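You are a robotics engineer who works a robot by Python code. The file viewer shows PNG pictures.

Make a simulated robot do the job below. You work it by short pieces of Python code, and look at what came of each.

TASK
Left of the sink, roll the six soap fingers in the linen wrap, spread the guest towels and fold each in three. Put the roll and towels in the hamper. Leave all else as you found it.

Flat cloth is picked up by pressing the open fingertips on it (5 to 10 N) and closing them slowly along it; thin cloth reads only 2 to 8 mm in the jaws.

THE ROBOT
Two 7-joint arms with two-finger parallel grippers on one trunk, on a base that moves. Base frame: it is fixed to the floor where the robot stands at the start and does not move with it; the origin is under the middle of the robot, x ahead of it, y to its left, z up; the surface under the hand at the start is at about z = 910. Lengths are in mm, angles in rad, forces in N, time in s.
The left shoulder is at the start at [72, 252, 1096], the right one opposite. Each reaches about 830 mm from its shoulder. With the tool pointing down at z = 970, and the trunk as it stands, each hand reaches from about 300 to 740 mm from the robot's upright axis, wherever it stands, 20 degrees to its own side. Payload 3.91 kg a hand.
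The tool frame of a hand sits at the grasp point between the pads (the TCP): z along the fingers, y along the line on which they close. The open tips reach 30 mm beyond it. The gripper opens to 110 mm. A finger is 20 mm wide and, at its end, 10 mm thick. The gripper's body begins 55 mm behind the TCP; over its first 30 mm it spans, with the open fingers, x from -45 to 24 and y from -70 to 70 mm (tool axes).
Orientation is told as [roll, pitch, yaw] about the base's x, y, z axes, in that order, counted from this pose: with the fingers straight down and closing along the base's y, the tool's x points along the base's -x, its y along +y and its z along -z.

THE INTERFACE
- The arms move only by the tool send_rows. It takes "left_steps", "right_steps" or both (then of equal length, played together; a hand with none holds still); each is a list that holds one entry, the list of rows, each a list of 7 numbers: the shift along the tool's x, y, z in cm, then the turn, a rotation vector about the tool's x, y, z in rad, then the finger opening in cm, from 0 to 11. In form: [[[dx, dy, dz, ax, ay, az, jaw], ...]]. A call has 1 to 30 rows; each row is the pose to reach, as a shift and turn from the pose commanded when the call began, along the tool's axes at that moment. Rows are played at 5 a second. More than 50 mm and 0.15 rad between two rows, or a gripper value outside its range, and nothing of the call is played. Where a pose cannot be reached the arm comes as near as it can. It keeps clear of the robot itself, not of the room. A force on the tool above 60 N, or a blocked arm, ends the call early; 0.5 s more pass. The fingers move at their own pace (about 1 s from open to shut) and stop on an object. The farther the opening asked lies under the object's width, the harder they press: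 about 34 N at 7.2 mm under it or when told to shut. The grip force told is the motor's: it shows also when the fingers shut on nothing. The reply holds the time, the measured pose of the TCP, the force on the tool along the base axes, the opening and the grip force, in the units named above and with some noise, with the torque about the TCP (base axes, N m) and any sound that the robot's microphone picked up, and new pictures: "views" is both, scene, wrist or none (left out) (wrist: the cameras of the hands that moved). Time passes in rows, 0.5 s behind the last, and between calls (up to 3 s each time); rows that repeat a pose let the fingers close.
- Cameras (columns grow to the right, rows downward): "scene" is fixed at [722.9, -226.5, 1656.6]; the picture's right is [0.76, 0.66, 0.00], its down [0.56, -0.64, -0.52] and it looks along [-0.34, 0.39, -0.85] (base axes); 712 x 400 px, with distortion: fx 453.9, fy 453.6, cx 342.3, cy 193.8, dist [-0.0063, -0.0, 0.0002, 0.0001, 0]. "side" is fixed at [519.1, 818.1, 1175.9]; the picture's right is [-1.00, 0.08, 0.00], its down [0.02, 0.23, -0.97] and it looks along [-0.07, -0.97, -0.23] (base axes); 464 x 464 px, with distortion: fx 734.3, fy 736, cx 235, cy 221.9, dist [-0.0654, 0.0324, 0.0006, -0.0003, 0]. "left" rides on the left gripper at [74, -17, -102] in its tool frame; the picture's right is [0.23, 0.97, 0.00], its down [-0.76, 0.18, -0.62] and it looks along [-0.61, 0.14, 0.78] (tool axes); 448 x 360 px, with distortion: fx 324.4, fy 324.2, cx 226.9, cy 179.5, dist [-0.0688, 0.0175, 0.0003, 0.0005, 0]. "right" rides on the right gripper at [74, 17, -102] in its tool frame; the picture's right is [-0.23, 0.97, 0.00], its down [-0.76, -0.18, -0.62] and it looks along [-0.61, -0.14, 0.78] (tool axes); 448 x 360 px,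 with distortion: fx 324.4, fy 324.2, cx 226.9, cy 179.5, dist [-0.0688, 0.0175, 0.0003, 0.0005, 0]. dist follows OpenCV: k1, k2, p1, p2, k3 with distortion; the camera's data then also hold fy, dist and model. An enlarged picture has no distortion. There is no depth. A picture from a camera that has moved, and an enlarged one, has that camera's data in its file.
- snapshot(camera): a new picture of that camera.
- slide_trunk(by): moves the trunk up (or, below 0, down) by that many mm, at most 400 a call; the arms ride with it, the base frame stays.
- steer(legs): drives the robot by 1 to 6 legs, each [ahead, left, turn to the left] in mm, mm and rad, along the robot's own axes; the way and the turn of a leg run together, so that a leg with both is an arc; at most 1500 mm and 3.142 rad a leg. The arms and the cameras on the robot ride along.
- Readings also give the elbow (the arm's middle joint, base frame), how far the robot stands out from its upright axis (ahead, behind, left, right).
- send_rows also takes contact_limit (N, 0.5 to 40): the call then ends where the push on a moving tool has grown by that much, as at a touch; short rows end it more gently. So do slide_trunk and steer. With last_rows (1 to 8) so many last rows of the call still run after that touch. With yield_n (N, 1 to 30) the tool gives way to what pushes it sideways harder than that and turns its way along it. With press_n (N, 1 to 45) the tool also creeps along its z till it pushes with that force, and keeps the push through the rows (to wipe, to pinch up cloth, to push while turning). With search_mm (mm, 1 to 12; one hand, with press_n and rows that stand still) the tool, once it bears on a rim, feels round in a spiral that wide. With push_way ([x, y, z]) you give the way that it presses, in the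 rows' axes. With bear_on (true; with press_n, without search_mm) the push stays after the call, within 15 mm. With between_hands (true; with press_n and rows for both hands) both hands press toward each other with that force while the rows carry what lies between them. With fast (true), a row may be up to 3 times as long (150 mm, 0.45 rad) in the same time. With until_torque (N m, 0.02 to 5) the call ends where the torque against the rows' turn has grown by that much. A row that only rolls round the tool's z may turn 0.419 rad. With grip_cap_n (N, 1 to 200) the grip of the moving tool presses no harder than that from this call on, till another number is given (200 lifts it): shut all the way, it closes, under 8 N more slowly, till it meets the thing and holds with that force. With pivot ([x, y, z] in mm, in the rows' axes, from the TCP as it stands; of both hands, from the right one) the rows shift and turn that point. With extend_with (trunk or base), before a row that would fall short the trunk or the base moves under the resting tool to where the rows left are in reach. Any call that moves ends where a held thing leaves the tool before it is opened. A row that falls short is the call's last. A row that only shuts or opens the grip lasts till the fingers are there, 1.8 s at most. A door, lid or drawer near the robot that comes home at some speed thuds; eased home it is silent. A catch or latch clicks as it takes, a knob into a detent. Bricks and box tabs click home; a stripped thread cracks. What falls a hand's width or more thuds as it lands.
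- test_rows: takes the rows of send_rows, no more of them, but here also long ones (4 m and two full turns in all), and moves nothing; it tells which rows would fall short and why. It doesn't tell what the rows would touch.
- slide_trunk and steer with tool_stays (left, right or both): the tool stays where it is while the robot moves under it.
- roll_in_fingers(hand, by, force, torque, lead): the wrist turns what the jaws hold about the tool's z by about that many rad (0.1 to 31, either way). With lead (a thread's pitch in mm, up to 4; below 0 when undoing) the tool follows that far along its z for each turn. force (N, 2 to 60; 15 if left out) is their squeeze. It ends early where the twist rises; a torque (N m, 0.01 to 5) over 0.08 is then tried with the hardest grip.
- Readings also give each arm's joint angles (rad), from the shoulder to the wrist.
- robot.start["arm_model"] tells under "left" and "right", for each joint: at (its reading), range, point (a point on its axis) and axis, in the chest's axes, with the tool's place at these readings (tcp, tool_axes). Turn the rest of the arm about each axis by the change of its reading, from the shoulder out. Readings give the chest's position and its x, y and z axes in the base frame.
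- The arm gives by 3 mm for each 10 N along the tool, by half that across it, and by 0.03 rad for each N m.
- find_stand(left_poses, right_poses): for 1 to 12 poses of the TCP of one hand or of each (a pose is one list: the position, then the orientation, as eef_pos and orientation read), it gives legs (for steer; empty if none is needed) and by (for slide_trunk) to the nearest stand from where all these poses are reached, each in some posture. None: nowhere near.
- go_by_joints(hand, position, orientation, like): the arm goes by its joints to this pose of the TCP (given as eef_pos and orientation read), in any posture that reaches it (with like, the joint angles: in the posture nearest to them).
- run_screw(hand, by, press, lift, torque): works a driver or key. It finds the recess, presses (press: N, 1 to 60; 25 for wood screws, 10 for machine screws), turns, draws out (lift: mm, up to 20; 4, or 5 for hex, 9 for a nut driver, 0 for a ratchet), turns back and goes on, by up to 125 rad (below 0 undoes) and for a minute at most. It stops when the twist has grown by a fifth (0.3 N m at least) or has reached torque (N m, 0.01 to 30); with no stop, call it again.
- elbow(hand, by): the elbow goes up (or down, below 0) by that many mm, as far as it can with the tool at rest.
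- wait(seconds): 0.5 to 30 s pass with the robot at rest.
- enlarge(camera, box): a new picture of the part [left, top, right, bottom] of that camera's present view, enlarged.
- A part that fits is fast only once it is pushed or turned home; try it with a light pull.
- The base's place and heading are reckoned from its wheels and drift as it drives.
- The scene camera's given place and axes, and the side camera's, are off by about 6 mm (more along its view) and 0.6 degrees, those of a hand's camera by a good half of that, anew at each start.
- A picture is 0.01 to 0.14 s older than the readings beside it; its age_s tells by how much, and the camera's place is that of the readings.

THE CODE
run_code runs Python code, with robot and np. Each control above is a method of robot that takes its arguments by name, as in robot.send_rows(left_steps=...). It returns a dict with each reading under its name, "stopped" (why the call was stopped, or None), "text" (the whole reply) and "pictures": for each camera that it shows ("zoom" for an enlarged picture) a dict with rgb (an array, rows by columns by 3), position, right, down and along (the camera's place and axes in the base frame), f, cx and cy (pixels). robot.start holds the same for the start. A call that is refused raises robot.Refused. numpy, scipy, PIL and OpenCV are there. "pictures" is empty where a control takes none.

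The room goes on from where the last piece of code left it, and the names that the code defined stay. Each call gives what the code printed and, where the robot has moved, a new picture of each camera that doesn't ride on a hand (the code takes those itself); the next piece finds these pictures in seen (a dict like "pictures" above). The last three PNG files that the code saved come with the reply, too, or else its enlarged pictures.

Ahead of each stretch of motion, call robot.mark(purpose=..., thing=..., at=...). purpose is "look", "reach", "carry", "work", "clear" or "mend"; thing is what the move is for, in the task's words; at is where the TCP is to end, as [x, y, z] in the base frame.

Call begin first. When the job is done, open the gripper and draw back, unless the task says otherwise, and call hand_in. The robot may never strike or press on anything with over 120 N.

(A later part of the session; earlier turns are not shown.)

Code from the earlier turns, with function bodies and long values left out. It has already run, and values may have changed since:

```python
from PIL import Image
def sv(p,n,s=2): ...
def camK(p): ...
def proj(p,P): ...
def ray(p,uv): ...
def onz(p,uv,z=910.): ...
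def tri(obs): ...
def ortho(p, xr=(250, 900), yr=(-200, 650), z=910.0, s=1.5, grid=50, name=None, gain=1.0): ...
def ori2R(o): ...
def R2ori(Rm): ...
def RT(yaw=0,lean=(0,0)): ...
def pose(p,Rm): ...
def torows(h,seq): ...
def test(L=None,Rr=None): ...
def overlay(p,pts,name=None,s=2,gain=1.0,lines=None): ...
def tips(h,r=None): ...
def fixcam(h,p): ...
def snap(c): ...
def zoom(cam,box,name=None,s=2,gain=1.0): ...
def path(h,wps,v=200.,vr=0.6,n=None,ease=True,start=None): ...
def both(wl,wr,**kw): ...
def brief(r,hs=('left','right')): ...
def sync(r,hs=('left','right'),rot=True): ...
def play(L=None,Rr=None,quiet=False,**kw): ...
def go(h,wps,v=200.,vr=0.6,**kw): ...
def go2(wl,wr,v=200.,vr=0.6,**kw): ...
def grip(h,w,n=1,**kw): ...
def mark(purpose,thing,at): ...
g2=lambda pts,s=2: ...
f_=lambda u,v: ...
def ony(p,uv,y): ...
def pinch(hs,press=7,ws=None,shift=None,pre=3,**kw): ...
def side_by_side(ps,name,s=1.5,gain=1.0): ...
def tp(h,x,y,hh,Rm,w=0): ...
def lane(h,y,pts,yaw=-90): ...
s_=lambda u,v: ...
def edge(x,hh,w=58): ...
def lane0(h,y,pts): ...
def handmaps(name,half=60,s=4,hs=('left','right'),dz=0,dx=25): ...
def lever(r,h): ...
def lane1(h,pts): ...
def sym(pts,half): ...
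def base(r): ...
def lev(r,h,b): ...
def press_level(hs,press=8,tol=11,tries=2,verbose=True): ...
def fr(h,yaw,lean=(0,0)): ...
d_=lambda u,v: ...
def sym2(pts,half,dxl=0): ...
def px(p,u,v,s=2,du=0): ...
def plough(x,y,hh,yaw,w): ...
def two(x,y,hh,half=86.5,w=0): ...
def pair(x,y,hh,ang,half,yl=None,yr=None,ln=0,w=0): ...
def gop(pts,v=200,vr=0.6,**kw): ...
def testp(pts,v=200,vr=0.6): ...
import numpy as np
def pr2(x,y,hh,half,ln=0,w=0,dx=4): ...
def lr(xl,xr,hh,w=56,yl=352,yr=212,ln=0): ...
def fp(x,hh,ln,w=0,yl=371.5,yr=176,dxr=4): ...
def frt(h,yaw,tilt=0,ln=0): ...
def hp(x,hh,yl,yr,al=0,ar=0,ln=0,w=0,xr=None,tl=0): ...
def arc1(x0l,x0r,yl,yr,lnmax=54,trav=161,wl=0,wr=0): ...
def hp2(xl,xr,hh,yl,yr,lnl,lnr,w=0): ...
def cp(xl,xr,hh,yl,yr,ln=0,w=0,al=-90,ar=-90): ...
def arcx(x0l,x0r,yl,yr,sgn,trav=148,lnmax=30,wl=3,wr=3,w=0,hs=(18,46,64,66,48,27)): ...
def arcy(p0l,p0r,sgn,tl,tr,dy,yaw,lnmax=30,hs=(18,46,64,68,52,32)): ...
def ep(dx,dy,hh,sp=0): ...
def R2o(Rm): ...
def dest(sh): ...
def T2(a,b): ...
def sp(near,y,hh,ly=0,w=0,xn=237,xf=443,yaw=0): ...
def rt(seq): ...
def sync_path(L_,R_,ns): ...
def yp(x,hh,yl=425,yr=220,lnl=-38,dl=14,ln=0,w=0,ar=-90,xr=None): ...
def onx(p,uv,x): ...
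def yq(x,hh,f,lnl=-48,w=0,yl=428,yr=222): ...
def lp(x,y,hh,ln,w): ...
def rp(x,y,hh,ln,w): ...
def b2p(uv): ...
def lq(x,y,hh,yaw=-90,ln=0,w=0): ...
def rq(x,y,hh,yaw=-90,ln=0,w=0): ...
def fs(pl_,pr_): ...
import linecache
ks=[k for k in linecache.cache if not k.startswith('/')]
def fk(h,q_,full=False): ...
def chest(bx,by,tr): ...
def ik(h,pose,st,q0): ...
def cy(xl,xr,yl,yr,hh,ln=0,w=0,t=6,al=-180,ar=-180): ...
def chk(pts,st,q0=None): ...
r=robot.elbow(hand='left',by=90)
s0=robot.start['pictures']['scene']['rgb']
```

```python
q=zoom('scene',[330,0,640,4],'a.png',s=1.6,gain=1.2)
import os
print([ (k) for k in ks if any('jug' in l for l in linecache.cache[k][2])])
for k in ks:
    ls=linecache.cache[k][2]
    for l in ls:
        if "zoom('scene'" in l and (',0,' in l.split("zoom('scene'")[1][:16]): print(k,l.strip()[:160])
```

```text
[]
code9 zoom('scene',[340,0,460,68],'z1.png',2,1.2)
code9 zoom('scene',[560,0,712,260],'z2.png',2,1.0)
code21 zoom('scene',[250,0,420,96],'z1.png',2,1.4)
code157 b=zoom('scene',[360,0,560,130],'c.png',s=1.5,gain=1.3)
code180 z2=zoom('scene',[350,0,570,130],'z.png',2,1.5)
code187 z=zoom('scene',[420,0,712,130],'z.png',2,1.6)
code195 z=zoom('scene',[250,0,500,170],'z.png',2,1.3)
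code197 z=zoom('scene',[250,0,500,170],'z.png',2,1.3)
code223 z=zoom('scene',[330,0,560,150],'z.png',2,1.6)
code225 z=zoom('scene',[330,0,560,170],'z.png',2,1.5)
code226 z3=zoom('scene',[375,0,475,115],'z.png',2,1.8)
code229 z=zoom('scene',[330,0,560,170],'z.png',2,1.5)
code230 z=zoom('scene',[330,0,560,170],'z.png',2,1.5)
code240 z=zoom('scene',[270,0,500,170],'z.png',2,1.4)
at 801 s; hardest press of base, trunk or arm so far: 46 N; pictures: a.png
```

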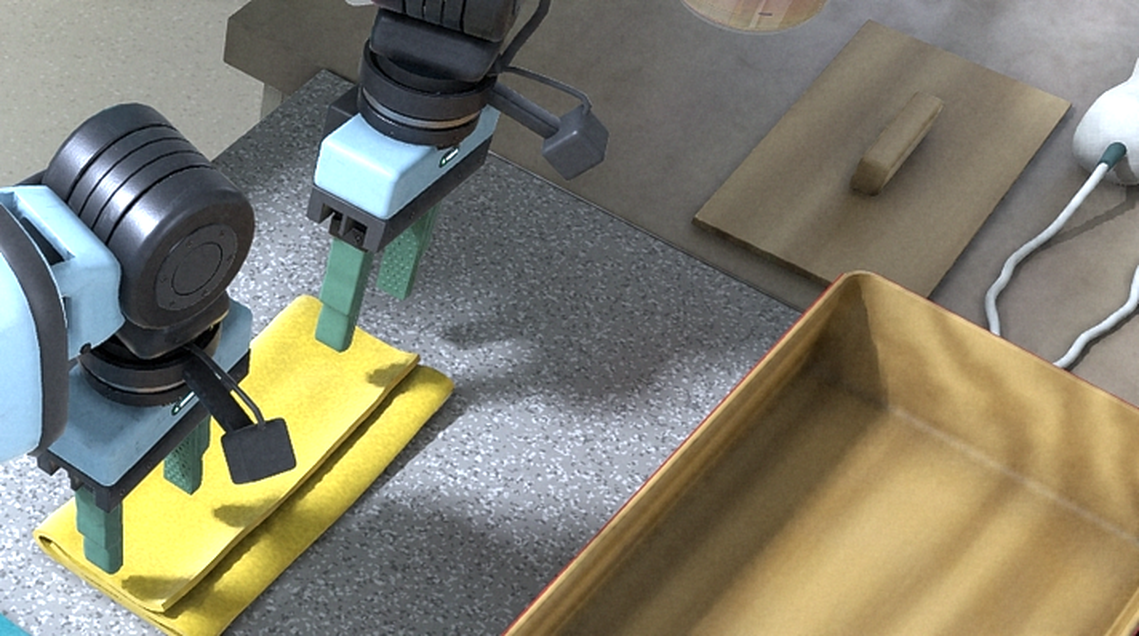

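```python
mark('reach','yellow guest towel',(384,245,952))
r=gop([cy(379,384,444,245,12,0,56)],v=90); print(r['left_elbow'])
r=pinch(['left','right'],press=6,cap=20,shift={'left':(0,-21,0),'right':(0,21,0)})
sync(r,rot=False); print(r['left_elbow'])
pr=snap('right'); pl=snap('left')
W=Image.new('RGB',(896*2,720))
W.paste(Image.fromarray(pl['rgb']).resize((896,720),Image.LANCZOS),(0,0)); W.paste(Image.fromarray(pr['rgb']).resize((896,720),Image.LANCZOS),(896,0)); W.save('b.png')
print(tips('left').mean(0),tips('right').mean(0))
```

```text
left p [378.6, 446.1, 952.2] o [0.084, 0.005, -3.138] F [0.4, 0.0, -0.5] w 55.3 g 0.1 q [2.27, 0.56, -1.68, 1.92, 1.73, -1.42, -1.79]
right p [383.2, 241.5, 956.0] o [-0.091, -0.003, 3.135] F [-0.1, -0.3, 0.1] w 55.9 g 0.0 q [2.21, 0.61, -1.6, 1.91, -1.43, 1.49, 1.31]
TEXT ["left joints allow a turn about the tool's z of: [1.222, -5.236]", "right joints allow a turn about the tool's z of: [1.745, -4.189]", 'hardest press of base, trunk or arm so far: 46 N', 'stops so far: 1']
[281.9, 755.0, 1157.0]
left p [378.8, 424.8, 946.6] o [0.087, 0.007, -3.14] F [-0.4, 1.9, 6.5] w 13.4 g 17.6 q [2.25, 0.5, -1.68, 1.89, 1.71, -1.42, -1.76]
right p [383.0, 263.0, 953.5] o [-0.093, 0.005, 3.134] F [0.3, -2.3, 6.4] w 13.0 g 17.7 q [2.2, 0.55, -1.6, 1.89, -1.45, 1.48, 1.35]
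TEXT ["left joints allow a turn about the tool's z of: [1.222, -5.236]", "right joints allow a turn about the tool's z of: [1.571, -4.363]", 'hardest press of base, trunk or arm so far: 46 N', 'stops so far: 1']
[291.1, 737.1, 1153.0]
[379.01 422.19 916.71] [383.17 265.78 923.63]
at 805 s; hardest press of base, trunk or arm so far: 46 N; pictures: scene, side, b.png
```

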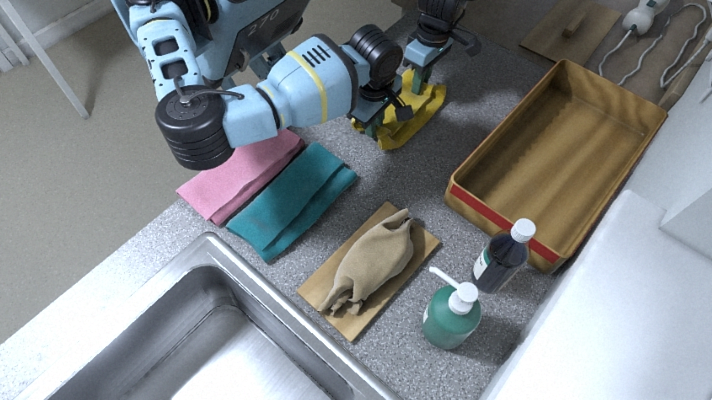

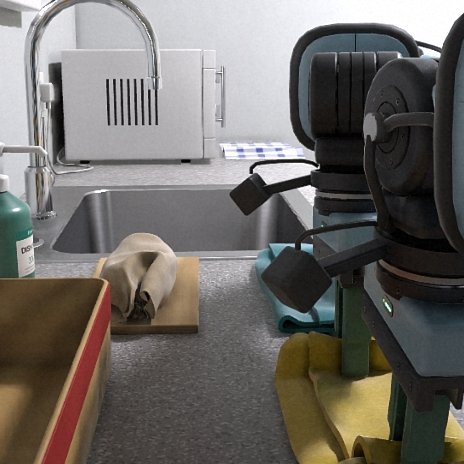

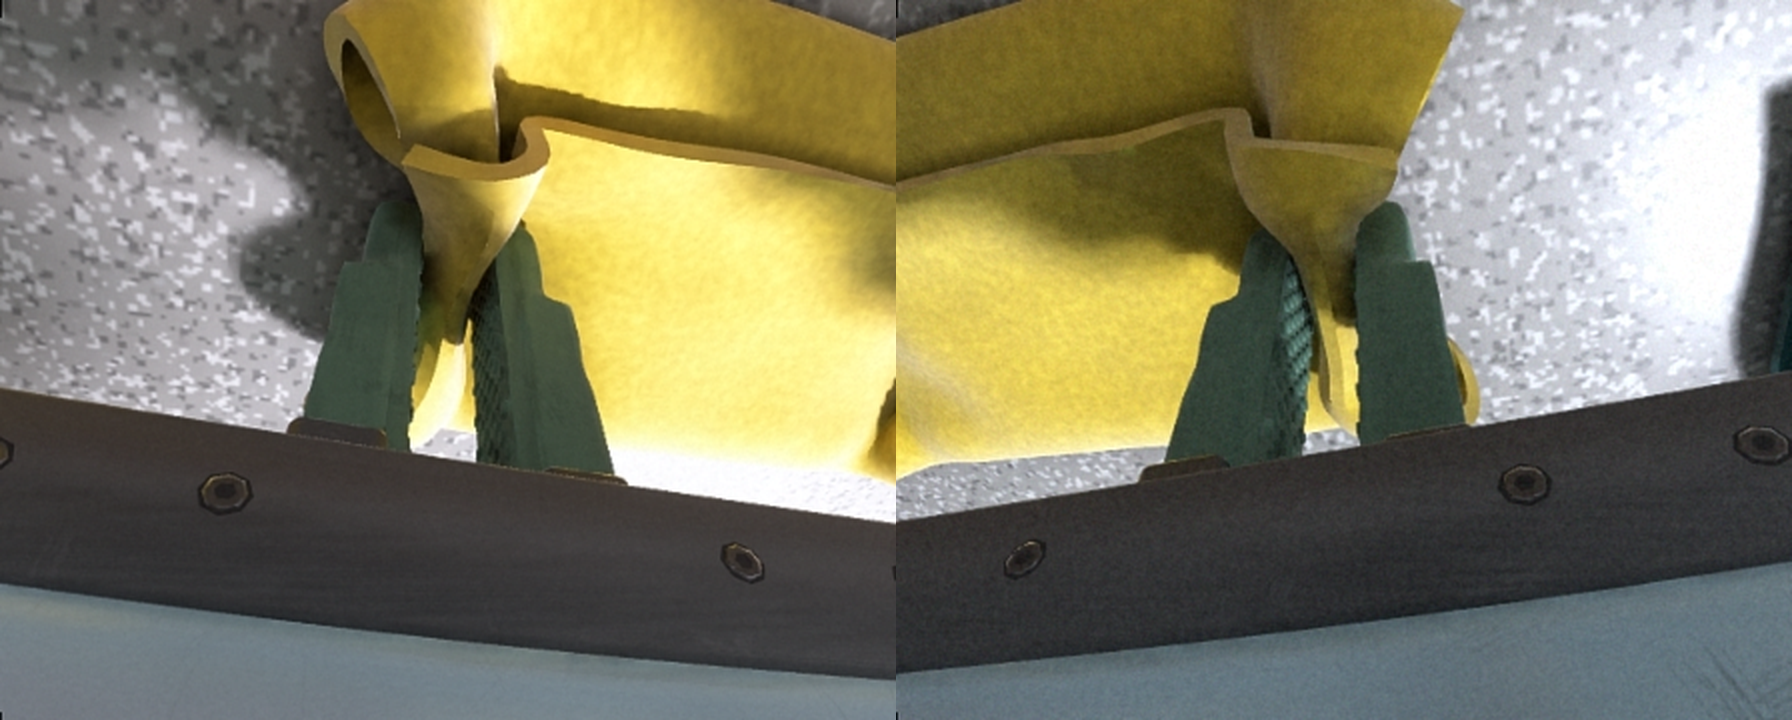

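```python
mark('carry','yellow guest towel',(735,335,960))
r=gop([cy(380,384,424,264,40),cy(395,400,440,279,115),cy(425,431,462,301,145,-4)],v=130); print(r['left_elbow'])
z=zoom('side',[150,130,464,444],'c.png',s=1.4)
q=zoom('scene',[300,10,560,170],'a.png',s=1.5,gain=1.2)
```

```text
left p [422.8, 464.3, 1082.7] o [0.086, 0.072, -3.136] F [0.5, -0.6, -0.7] w 11.4 g 20.1 q [2.43, 0.54, -1.53, 1.69, 1.86, -1.64, -1.95]
right p [429.7, 298.9, 1085.9] o [-0.091, 0.068, 3.136] F [0.2, 0.4, -0.3] w 11.7 g 17.6 q [2.39, 0.36, -1.47, 1.56, -1.32, 1.67, 1.23]
TEXT ["left joints allow a turn about the tool's z of: [1.047, -5.236]", "right joints allow a turn about the tool's z of: [2.094, -4.189]", 'hardest press of base, trunk or arm so far: 46 N', 'stops so far: 1']
[270.9, 749.1, 1208.0]
at 807 s; hardest press of base, trunk or arm so far: 46 N; pictures: scene, side, c.png, a.png
```

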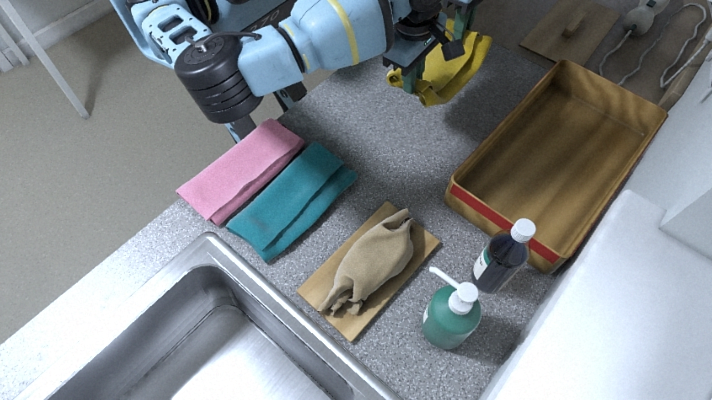

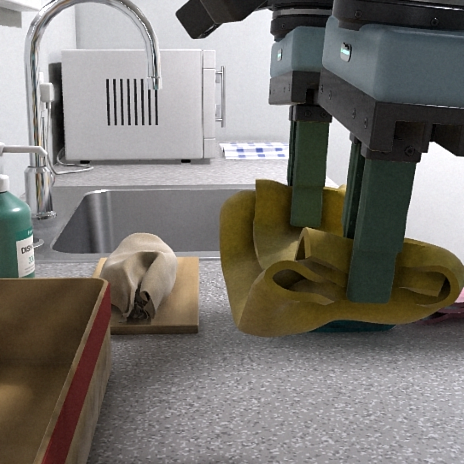

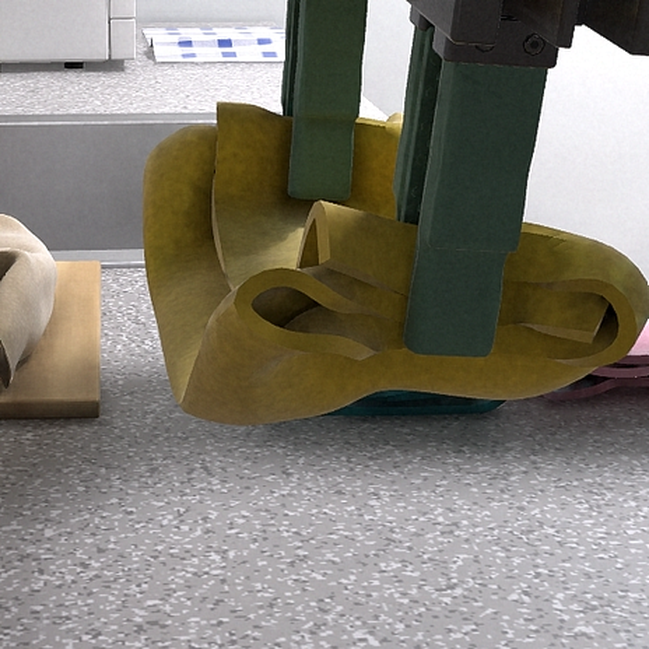

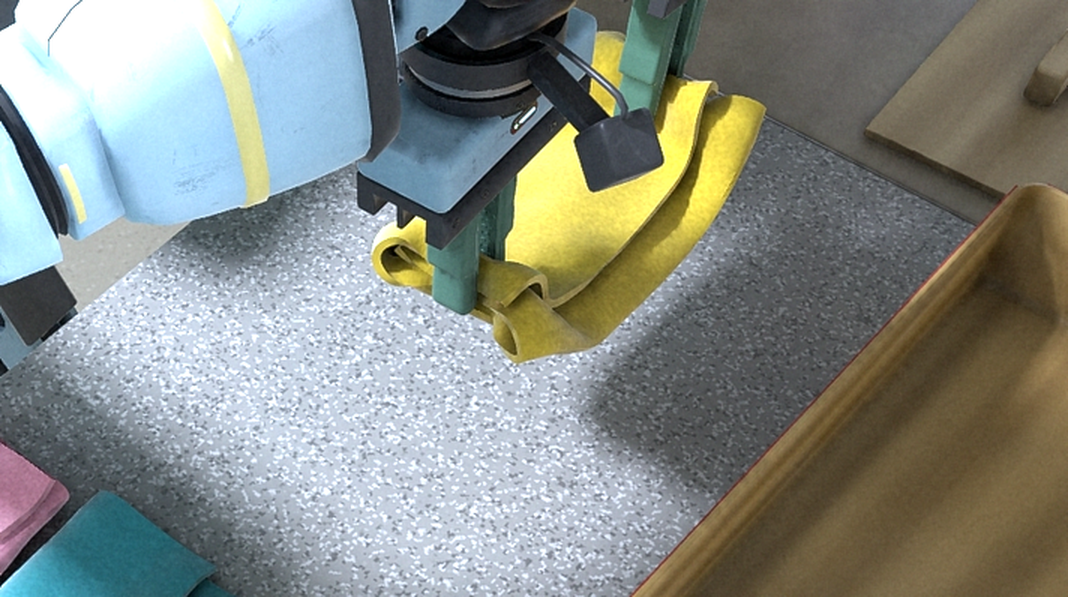

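```python
r=robot.steer(legs=[[70,16,0]]); sync(r,rot=False); brief(r); print([l for l in r['text'].split('\n') if l.startswith(('robot x','left_elbow','right_elbow','chest p'))])
PL1=[cy(600,606,492,331,150,-13),cy(690,696,497,335,125,-21),cy(728,734,500,334,70,-22),cy(733,739,503,331,38,-22)]
print(testp(PL1+[cy(733,739,505,329,14,-22),cy(733,739,526,308,20,-22)],v=140))
```

```text
left p [492.8, 480.3, 1082.0] o [0.086, 0.07, -3.136] F [0.8, -0.8, -0.5] w 11.4 g 19.9 q [2.43, 0.54, -1.53, 1.69, 1.86, -1.64, -1.95]
right p [500.0, 314.9, 1085.0] o [-0.091, 0.067, 3.136] F [0.0, 0.5, -0.5] w 11.7 g 17.3 q [2.39, 0.37, -1.47, 1.56, -1.32, 1.67, 1.23]
TEXT ['hardest press of base, trunk or arm so far: 46 N', 'stops so far: 1']
['left_elbow: [340.0, 765.0, 1207.0]', 'right_elbow: [359.9, 25.0, 1203.1]', 'robot x, y, heading: [-13.9, 370.7, -0.0]', 'chest position: [39.5, 369.9, 1113.5]']
(14, 'every row is in reach')
at 809 s; hardest press of base, trunk or arm so far: 46 N; pictures: scene, side
```

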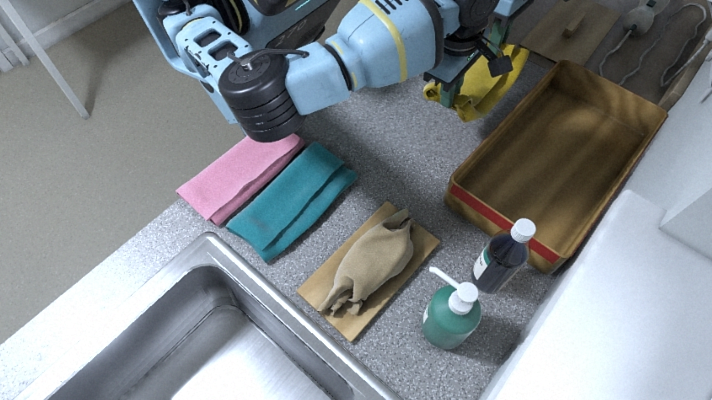

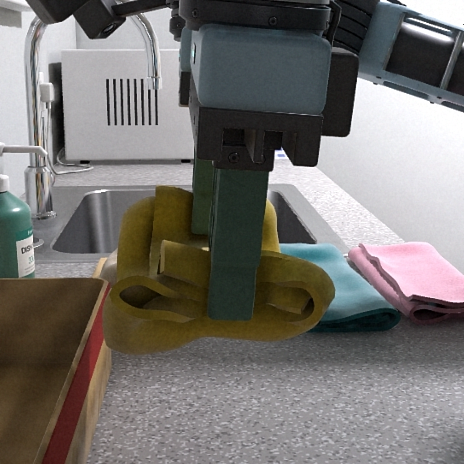

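```python
def elb(r): print([l for l in r['text'].split('\n') if l.startswith(('left_elbow','right_elbow','chest p'))])
r=gop(PL1[:3],v=150); elb(r)
q=zoom('scene',[430,40,690,290],'a.png',s=1.5,gain=1.3)
pr=snap('right'); pl=snap('left')
W=Image.new('RGB',(896*2,720))
W.paste(Image.fromarray(pl['rgb']).resize((896,720),Image.LANCZOS),(0,0)); W.paste(Image.fromarray(pr['rgb']).resize((896,720),Image.LANCZOS),(896,0)); W.save('b.png')
q5=zoom('scene',[380,0,560,60],'c.png',s=1.3,gain=1.3)
```

```text
left p [716.7, 501.5, 1008.2] o [0.094, 0.386, -3.131] F [0.6, -3.3, -1.0] w 11.6 g 20.1 q [2.23, 0.26, -1.6, 0.9, 1.52, -1.3, -2.49]
right p [722.1, 331.4, 1011.3] o [-0.096, 0.379, 3.129] F [0.2, 3.1, -0.2] w 11.8 g 18.0 q [2.22, -0.07, -1.57, 0.52, -1.63, 1.32, 0.6]
TEXT ["left joints allow a turn about the tool's z of: [0.524, -5.411]", "right joints allow a turn about the tool's z of: [2.269, -3.491]", 'hardest press of base, trunk or arm so far: 46 N', 'stops so far: 1']
['left_elbow: [383.0, 679.1, 1150.9]', 'right_elbow: [382.2, 169.0, 1148.9]', 'chest position: [39.1, 369.6, 1113.6]']
at 811 s; hardest press of base, trunk or arm so far: 46 N; pictures: scene, side, a.png, b.png, c.png
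```

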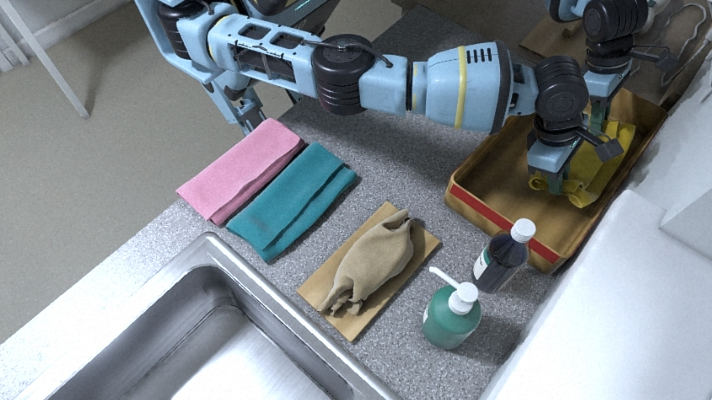

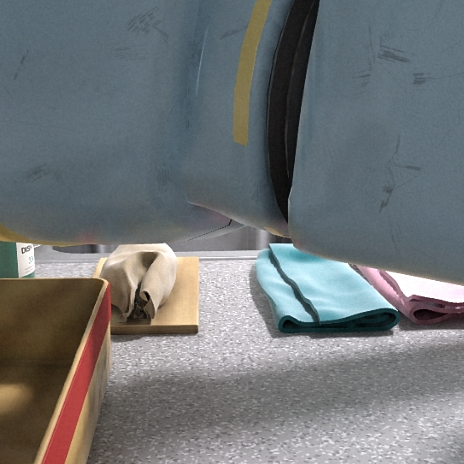

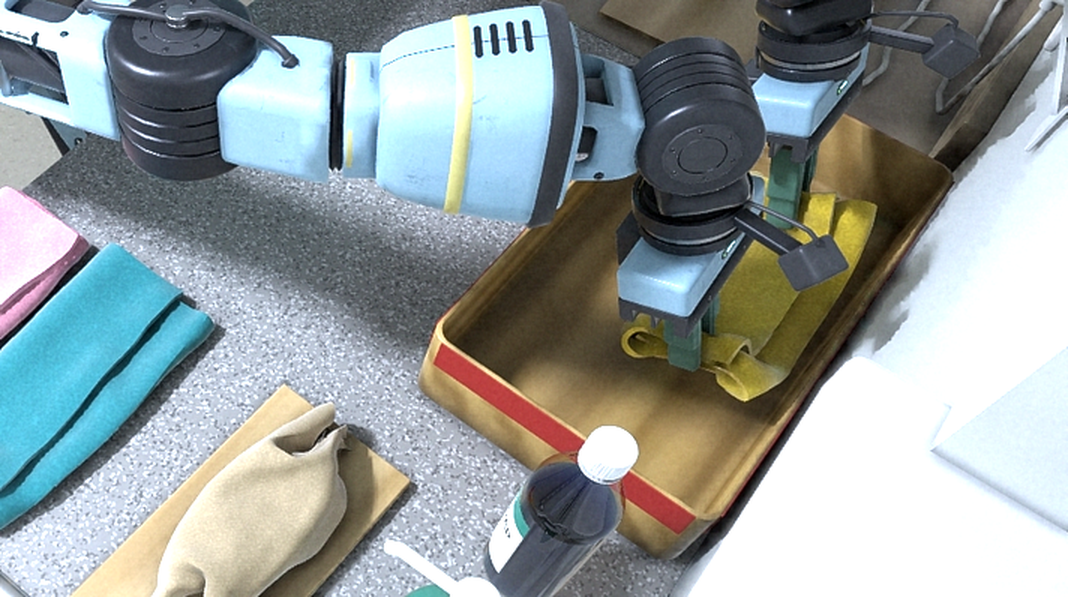

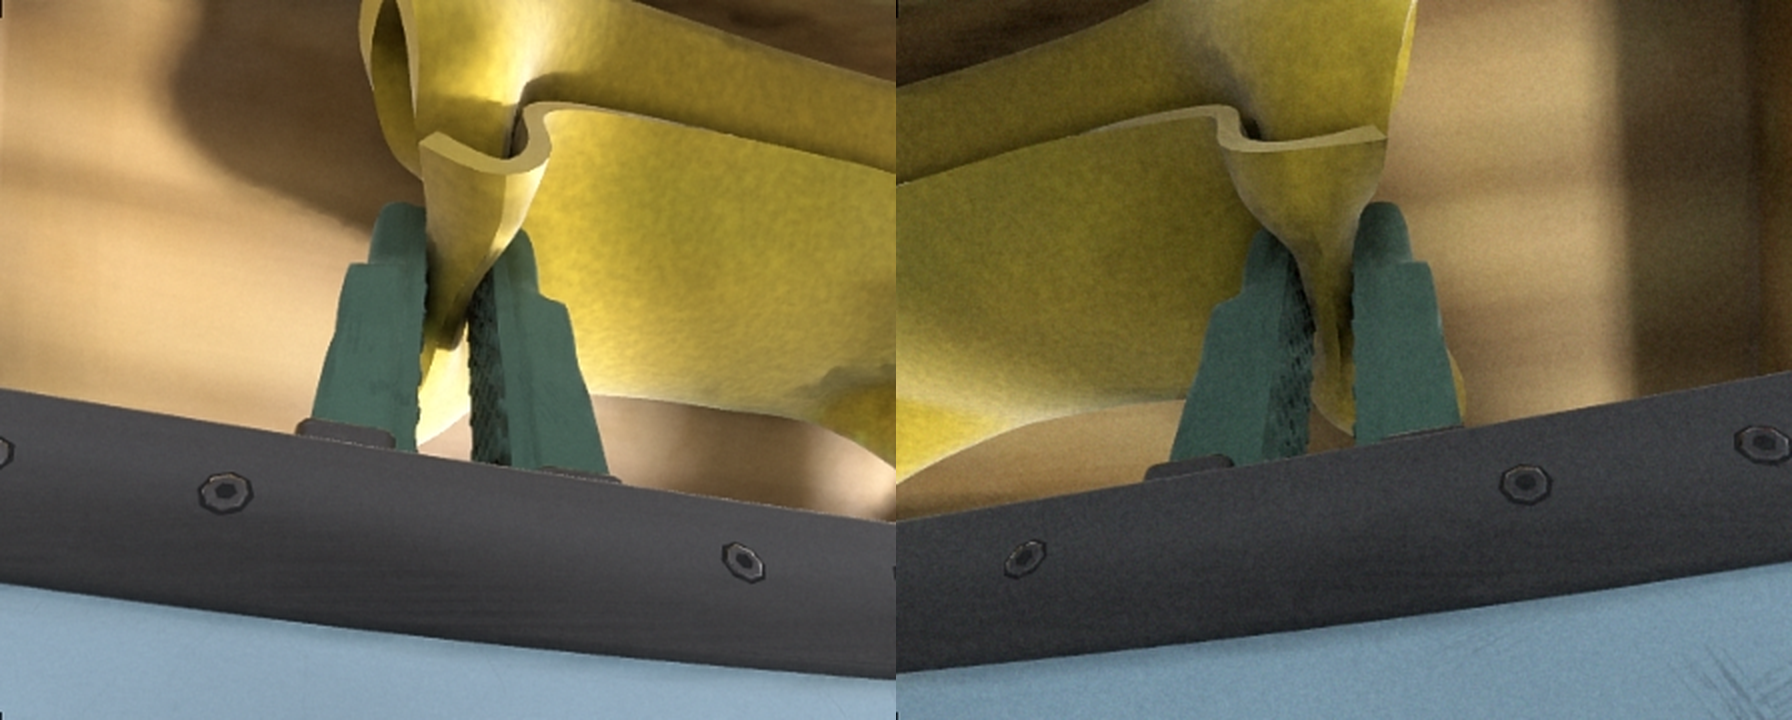

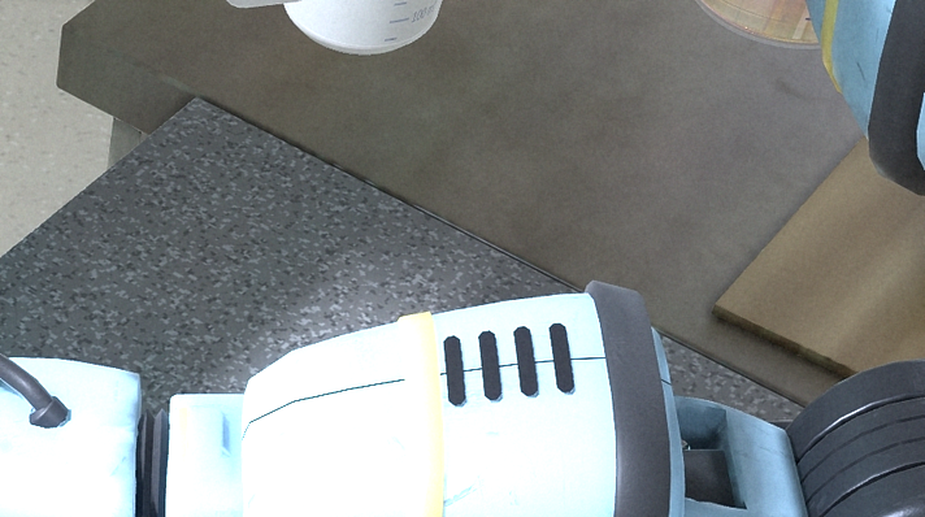

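```python
print(onz(q5,np.array([[365,52],[285,8],[440,5]])/1.3,912))
ims=[]
for k,v in list(globals().items()):
    if isinstance(v,dict) and 'rgb' in v and 'position' in v and np.linalg.norm(np.array(v['position'])-np.array([723,-226,1657]))<30:
        uv=proj(v,np.array([[262,765,912.]]))[0]; H_,W_=v['rgb'].shape[:2]
        if 0<uv[0]<W_ and 3<uv[1]<H_ and v['f']>600:
            ims.append((k,ortho(v,xr=(120,380),yr=(660,920),z=912,s=1.5,grid=50,gain=1.3)))
print([k for k,_ in ims])
W=Image.new('RGB',(390*min(4,len(ims)),390*((len(ims)+3)//4)))
for i,(k,im) in enumerate(ims): W.paste(im,(390*(i%4),390*(i//4)))
W.save('a.png')
ortho(q,xr=(560,850),yr=(220,660),z=975,s=2.4,grid=20,gain=1.4,name='b.png')
```

```text
[[239.4  767.25 912.  ]
 [187.4  770.65 912.  ]
 [246.93 825.66 912.  ]]
['q5']
at 811 s; hardest press of base, trunk or arm so far: 46 N; pictures: a.png, b.png
```

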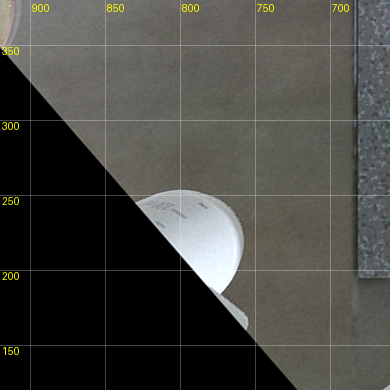

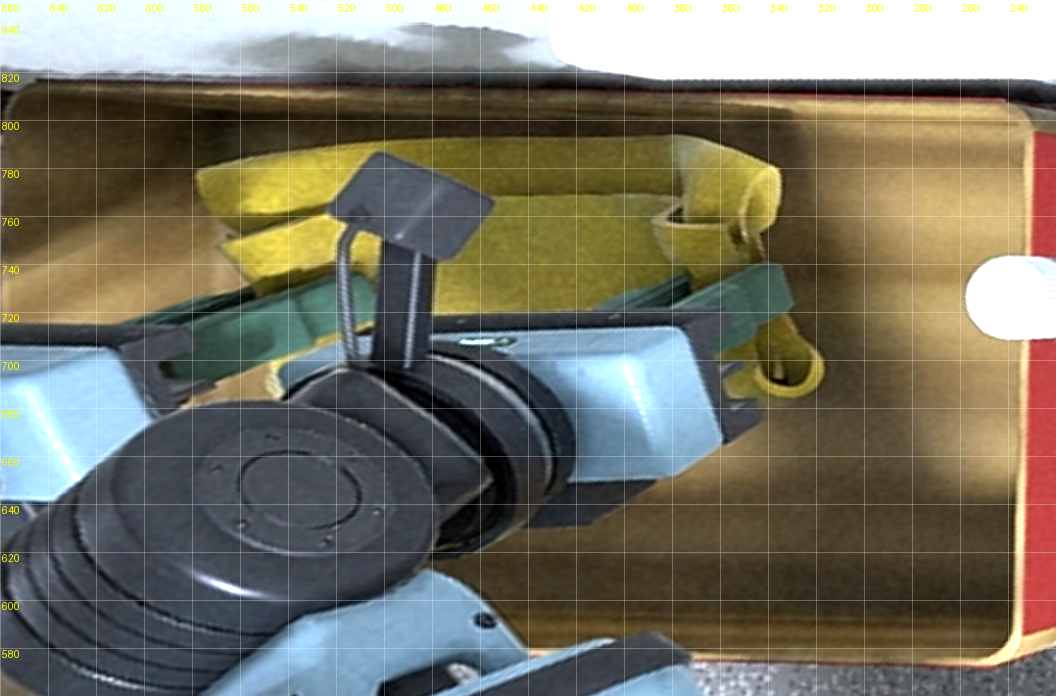

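```python
r=gop([cy(733,739,499,335,40,-22),cy(733,739,499,335,20,-22)],v=70); elb(r)
q=zoom('scene',[480,80,680,260],'a.png',s=1.5,gain=1.5)
print(tips('left').mean(0),tips('right').mean(0))
```

```text
left p [721.4, 501.4, 958.6] o [0.094, 0.386, -3.13] F [0.3, -2.8, -0.3] w 11.6 g 19.8 q [2.17, 0.26, -1.65, 0.9, 1.51, -1.21, -2.48]
right p [726.7, 331.3, 963.1] o [-0.094, 0.379, 3.128] F [0.2, 2.4, 1.0] w 11.8 g 17.6 q [2.15, -0.07, -1.59, 0.53, -1.66, 1.25, 0.61]
TEXT ["left joints allow a turn about the tool's z of: [0.524, -5.411]", "right joints allow a turn about the tool's z of: [2.269, -3.491]", 'hardest press of base, trunk or arm so far: 46 N', 'stops so far: 1']
['left_elbow: [385.9, 676.8, 1129.1]', 'right_elbow: [385.1, 168.0, 1123.8]', 'chest position: [38.7, 369.8, 1112.8]']
[732.68 498.71 930.93] [737.79 333.97 935.35]
at 813 s; hardest press of base, trunk or arm so far: 46 N; pictures: scene, side, a.png
```

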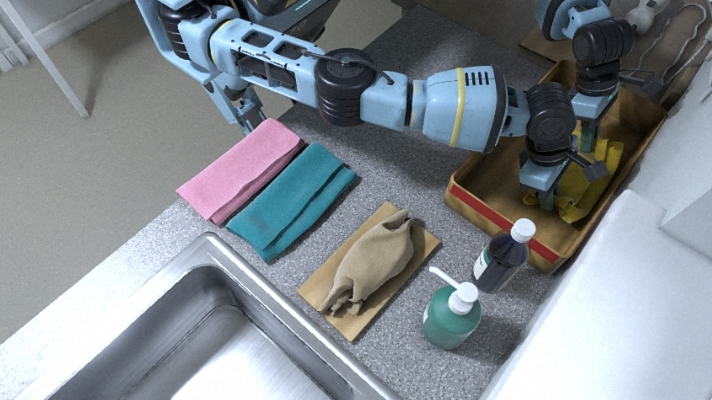

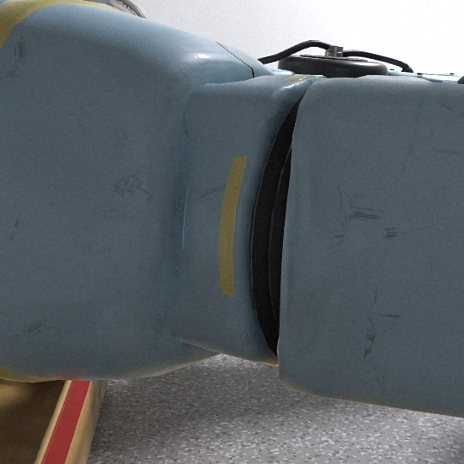

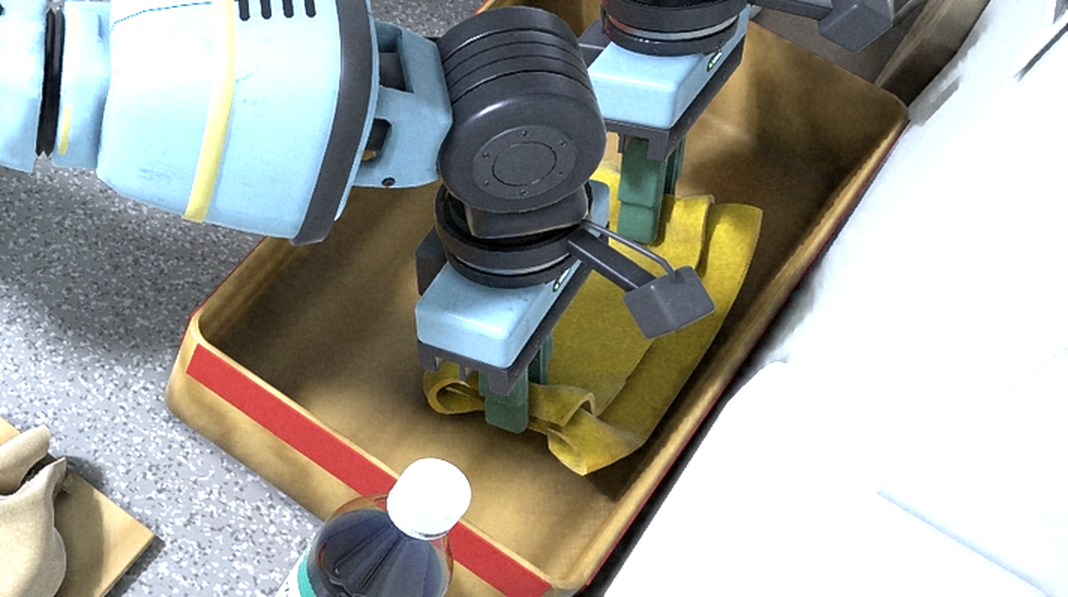

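```python
mark('clear','yellow guest towel',(620,320,1070))
pts=[cy(733,739,500,334,18,-22,0),cy(733,739,519,315,19,-22,52),cy(729,735,523,311,66,-22,56),cy(700,706,521,312,108,-19,56),cy(610,616,515,316,128,-9,56)]
print(testp(pts,v=130))
r=gop(pts,v=130); elb(r)
q=zoom('scene',[480,80,680,260],'a.png',s=1.5,gain=1.5)
q=zoom('scene',[430,40,690,290],None)
ortho(q,xr=(560,850),yr=(220,660),z=928,s=2.4,grid=20,gain=1.4,name='b.png')
```

```text
(11, 'every row is in reach')
left p [604.4, 518.1, 1068.3] o [0.085, 0.16, -3.133] F [0.5, 0.1, -0.6] w 54.6 g 0.2 q [2.36, 0.46, -1.55, 1.3, 1.7, -1.61, -2.28]
right p [610.7, 311.5, 1072.4] o [-0.094, 0.159, 3.127] F [0.6, -0.3, 0.0] w 56.9 g 0.0 q [2.33, 0.22, -1.49, 1.11, -1.48, 1.62, 0.92]
TEXT ["left joints allow a turn about the tool's z of: [0.698, -5.585]", "right joints allow a turn about the tool's z of: [2.094, -3.84]", 'hardest press of base, trunk or arm so far: 46 N', 'stops so far: 1']
['left_elbow: [357.2, 743.0, 1187.9]', 'right_elbow: [376.0, 74.9, 1186.9]', 'chest position: [38.9, 369.6, 1113.4]']
at 815 s; hardest press of base, trunk or arm so far: 46 N; pictures: scene, side, a.png, b.png
```

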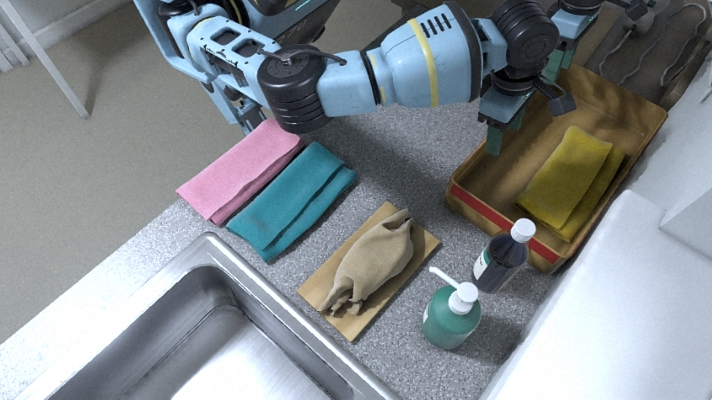

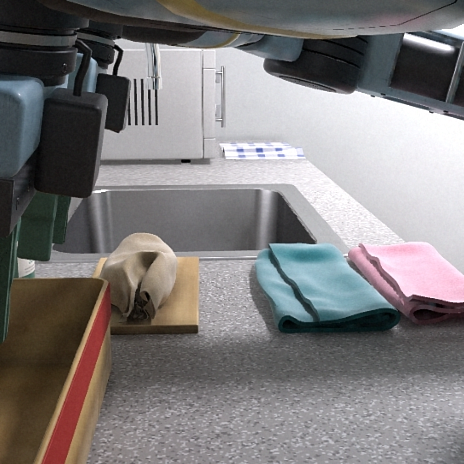

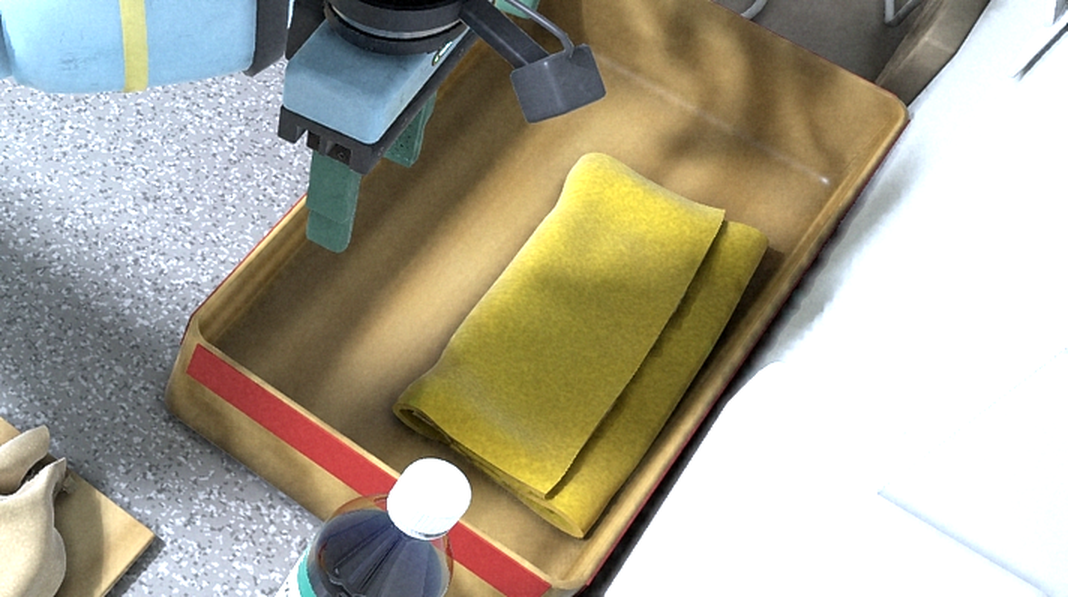

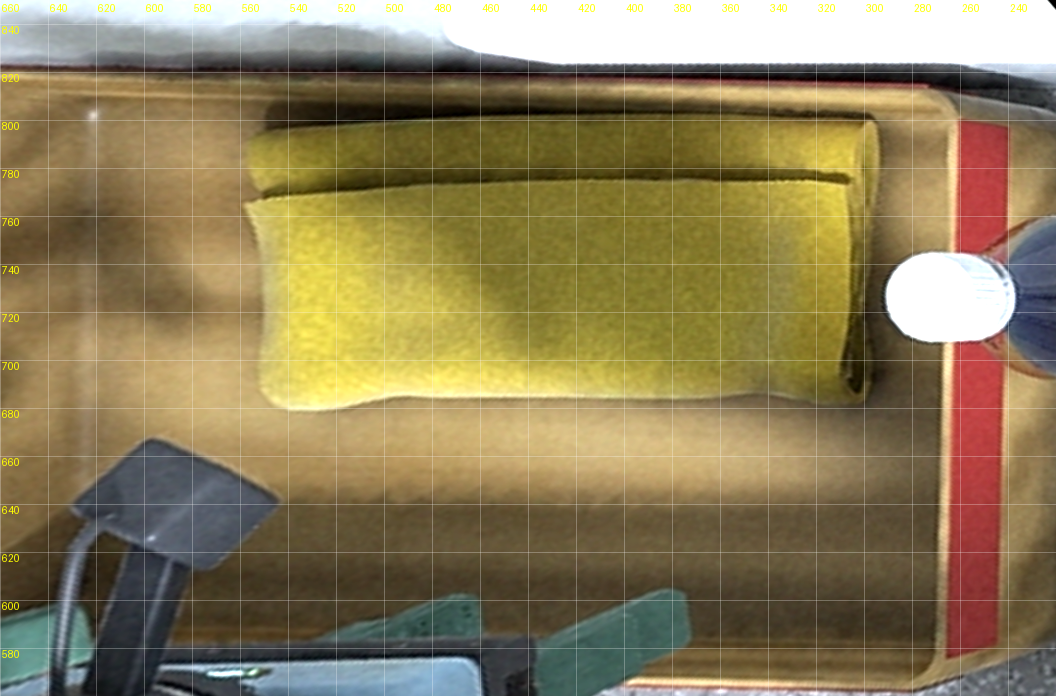

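```python
q=zoom('scene',[170,100,380,280],None)
ortho(q,xr=(160,460),yr=(-130,210),z=925,s=3,grid=20,gain=1.2,name='a.png')
q0={'left':np.array([2.42,.5,-1.7,1.9,1.8,-1.4,-1.8]),'right':np.array([2.26,.6,-1.6,1.9,-1.4,1.47,1.3])}
for by in (100,70,46):
    print(by); chk([cy(352,368,142,-52,10,0),cy(352,368,121,-31,10,0),cy(352,368,121,-31,140,0)],(-14,by,0),dict(q0))
for by in (100,70,46):
    pts=[cy(520,526,371+142-by,371-52-by,126,-3,56),cy(362,374,371+142-by,371-52-by,120,0,56)]
    print(by,testp(pts+[cy(352,368,371+142-by,371-52-by,10,0,56),cy(352,368,371+121-by,371-31-by,10,0,0)]))
```

```text
100
[352. 145. 950.]  left e0.0 [2.4, 0.44, -1.72, 2.17, 1.78, -1.32, -1.45] right e0.0 [2.28, 0.82, -1.6, 2.28, -1.4, 1.47, 1.45]
[352. 124. 950.]  left e0.0 [2.39, 0.37, -1.72, 2.12, 1.78, -1.31, -1.43] right e0.0 [2.28, 0.75, -1.6, 2.26, -1.4, 1.46, 1.5]
[ 352.  124. 1080.]  left e0.0 [2.57, 0.38, -1.51, 1.98, 2.07, -1.52, -1.52] right e0.0 [2.49, 0.71, -1.43, 2.1, -1.09, 1.66, 1.46]
70
[352. 145. 950.]  left e0.0 [2.4, 0.54, -1.73, 2.22, 1.77, -1.33, -1.49] right e0.0 [2.28, 0.72, -1.6, 2.25, -1.4, 1.46, 1.52]
[352. 124. 950.]  left e0.0 [2.4, 0.47, -1.72, 2.18, 1.77, -1.32, -1.46] right e0.0 [2.28, 0.65, -1.6, 2.22, -1.41, 1.45, 1.56]
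[ 352.  124. 1080.]  left e0.0 [2.58, 0.47, -1.52, 2.04, 2.08, -1.53, -1.55] right e0.0 [2.48, 0.62, -1.42, 2.06, -1.1, 1.64, 1.51]
46
[352. 145. 950.]  left e0.0 [2.4, 0.62, -1.74, 2.26, 1.77, -1.34, -1.53] right e0.0 [2.28, 0.64, -1.6, 2.21, -1.41, 1.45, 1.57]
[352. 124. 950.]  left e0.0 [2.4, 0.55, -1.73, 2.23, 1.77, -1.33, -1.5] right e0.0 [2.28, 0.57, -1.6, 2.18, -1.41, 1.44, 1.61]
[ 352.  124. 1080.]  left e0.0 [2.59, 0.55, -1.53, 2.08, 2.09, -1.54, -1.59] right e0.0 [2.48, 0.54, -1.42, 2.03, -1.11, 1.63, 1.55]
100 (15, 'every row is in reach')
70 (15, 'every row is in reach')
46 (14, 'every row is in reach')
at 815 s; hardest press of base, trunk or arm so far: 46 N; pictures: scene, side, a.png
```

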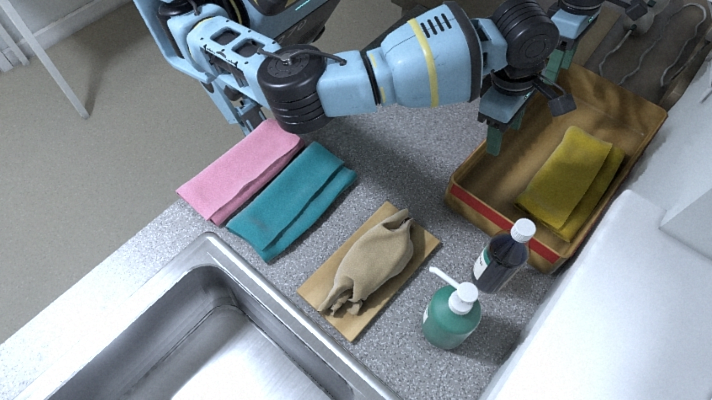

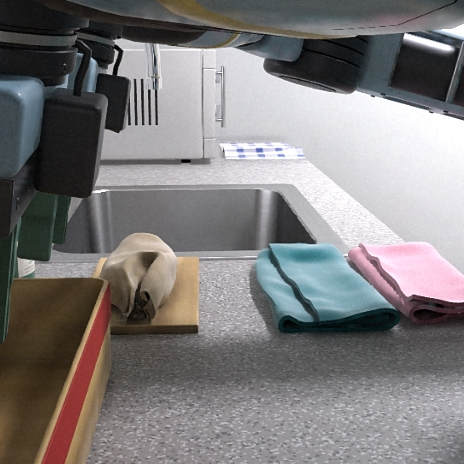

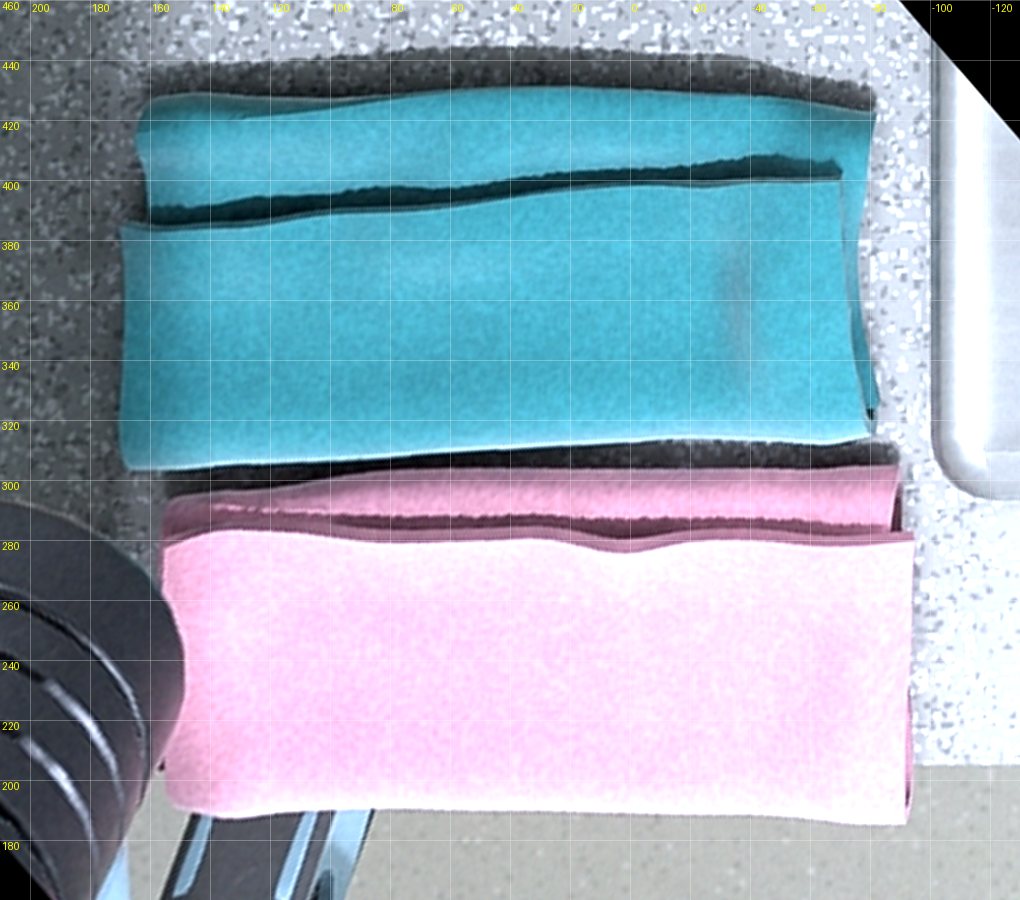

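```python
mark('reach','teal guest towel',(370,-57,985))
r=gop([cy(500,508,470,275,128,-3,56),cy(358,370,408.5,216.5,120,0,56)],v=220); elb(r)
r=robot.steer(legs=[[0,-271,0]]); sync(r,rot=False); brief(r); elb(r); print([l for l in r['text'].split('\n') if l.startswith('robot x')])
r=gop([cy(358,370,137.5,-54.5,46,0,56)],v=170); elb(r)
handmaps('a.png',half=70,s=4.5,dz=12,dx=0)
```

```text
left p [357.4, 410.8, 1059.5] o [0.087, 0.005, -3.141] F [0.3, 0.0, -0.5] w 54.6 g 0.1 q [2.45, 0.44, -1.48, 2.05, 1.97, -1.54, -1.5]
right p [369.0, 213.6, 1065.9] o [-0.089, 0.0, 3.137] F [0.4, -0.3, 0.0] w 56.9 g 0.1 q [2.38, 0.78, -1.39, 2.15, -1.16, 1.68, 1.44]
TEXT ["left joints allow a turn about the tool's z of: [1.571, -4.712]", "right joints allow a turn about the tool's z of: [1.745, -4.538]", 'hardest press of base, trunk or arm so far: 46 N', 'stops so far: 1']
['left_elbow: [349.9, 734.0, 1218.1]', 'right_elbow: [300.0, -95.9, 1183.0]', 'chest position: [39.0, 369.9, 1113.4]']
left p [354.5, 140.0, 1059.6] o [0.087, 0.004, 3.14] F [0.4, -0.1, -0.4] w 54.6 g 0.1 q [2.45, 0.44, -1.48, 2.05, 1.97, -1.54, -1.5]
right p [365.8, -56.6, 1066.0] o [-0.088, -0.002, 3.137] F [0.0, -0.2, 0.0] w 56.9 g 0.0 q [2.38, 0.78, -1.39, 2.15, -1.16, 1.68, 1.44]
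TEXT ['hardest press of base, trunk or arm so far: 46 N', 'stops so far: 1']
['left_elbow: [347.9, 463.2, 1218.0]', 'right_elbow: [296.9, -366.0, 1184.0]', 'chest position: [36.1, 99.6, 1113.4]']
['robot x, y, heading: [-18.1, 99.3, -0.005]']
left p [358.2, 139.4, 986.4] o [0.089, 0.005, 3.14] F [0.4, -0.2, -0.6] w 54.6 g 0.0 q [2.33, 0.44, -1.59, 2.12, 1.8, -1.44, -1.47]
right p [369.3, -58.9, 990.5] o [-0.088, 0.0, 3.135] F [0.2, 0.0, -0.1] w 56.9 g 0.0 q [2.23, 0.81, -1.48, 2.23, -1.35, 1.58, 1.44]
TEXT ["left joints allow a turn about the tool's z of: [1.571, -4.712]", "right joints allow a turn about the tool's z of: [1.571, -4.363]", 'hardest press of base, trunk or arm so far: 46 N', 'stops so far: 1']
['left_elbow: [358.9, 465.0, 1181.1]', 'right_elbow: [299.9, -374.1, 1143.9]', 'chest position: [36.3, 98.9, 1113.9]']
at 822 s; hardest press of base, trunk or arm so far: 46 N; pictures: scene, side, a.png
```

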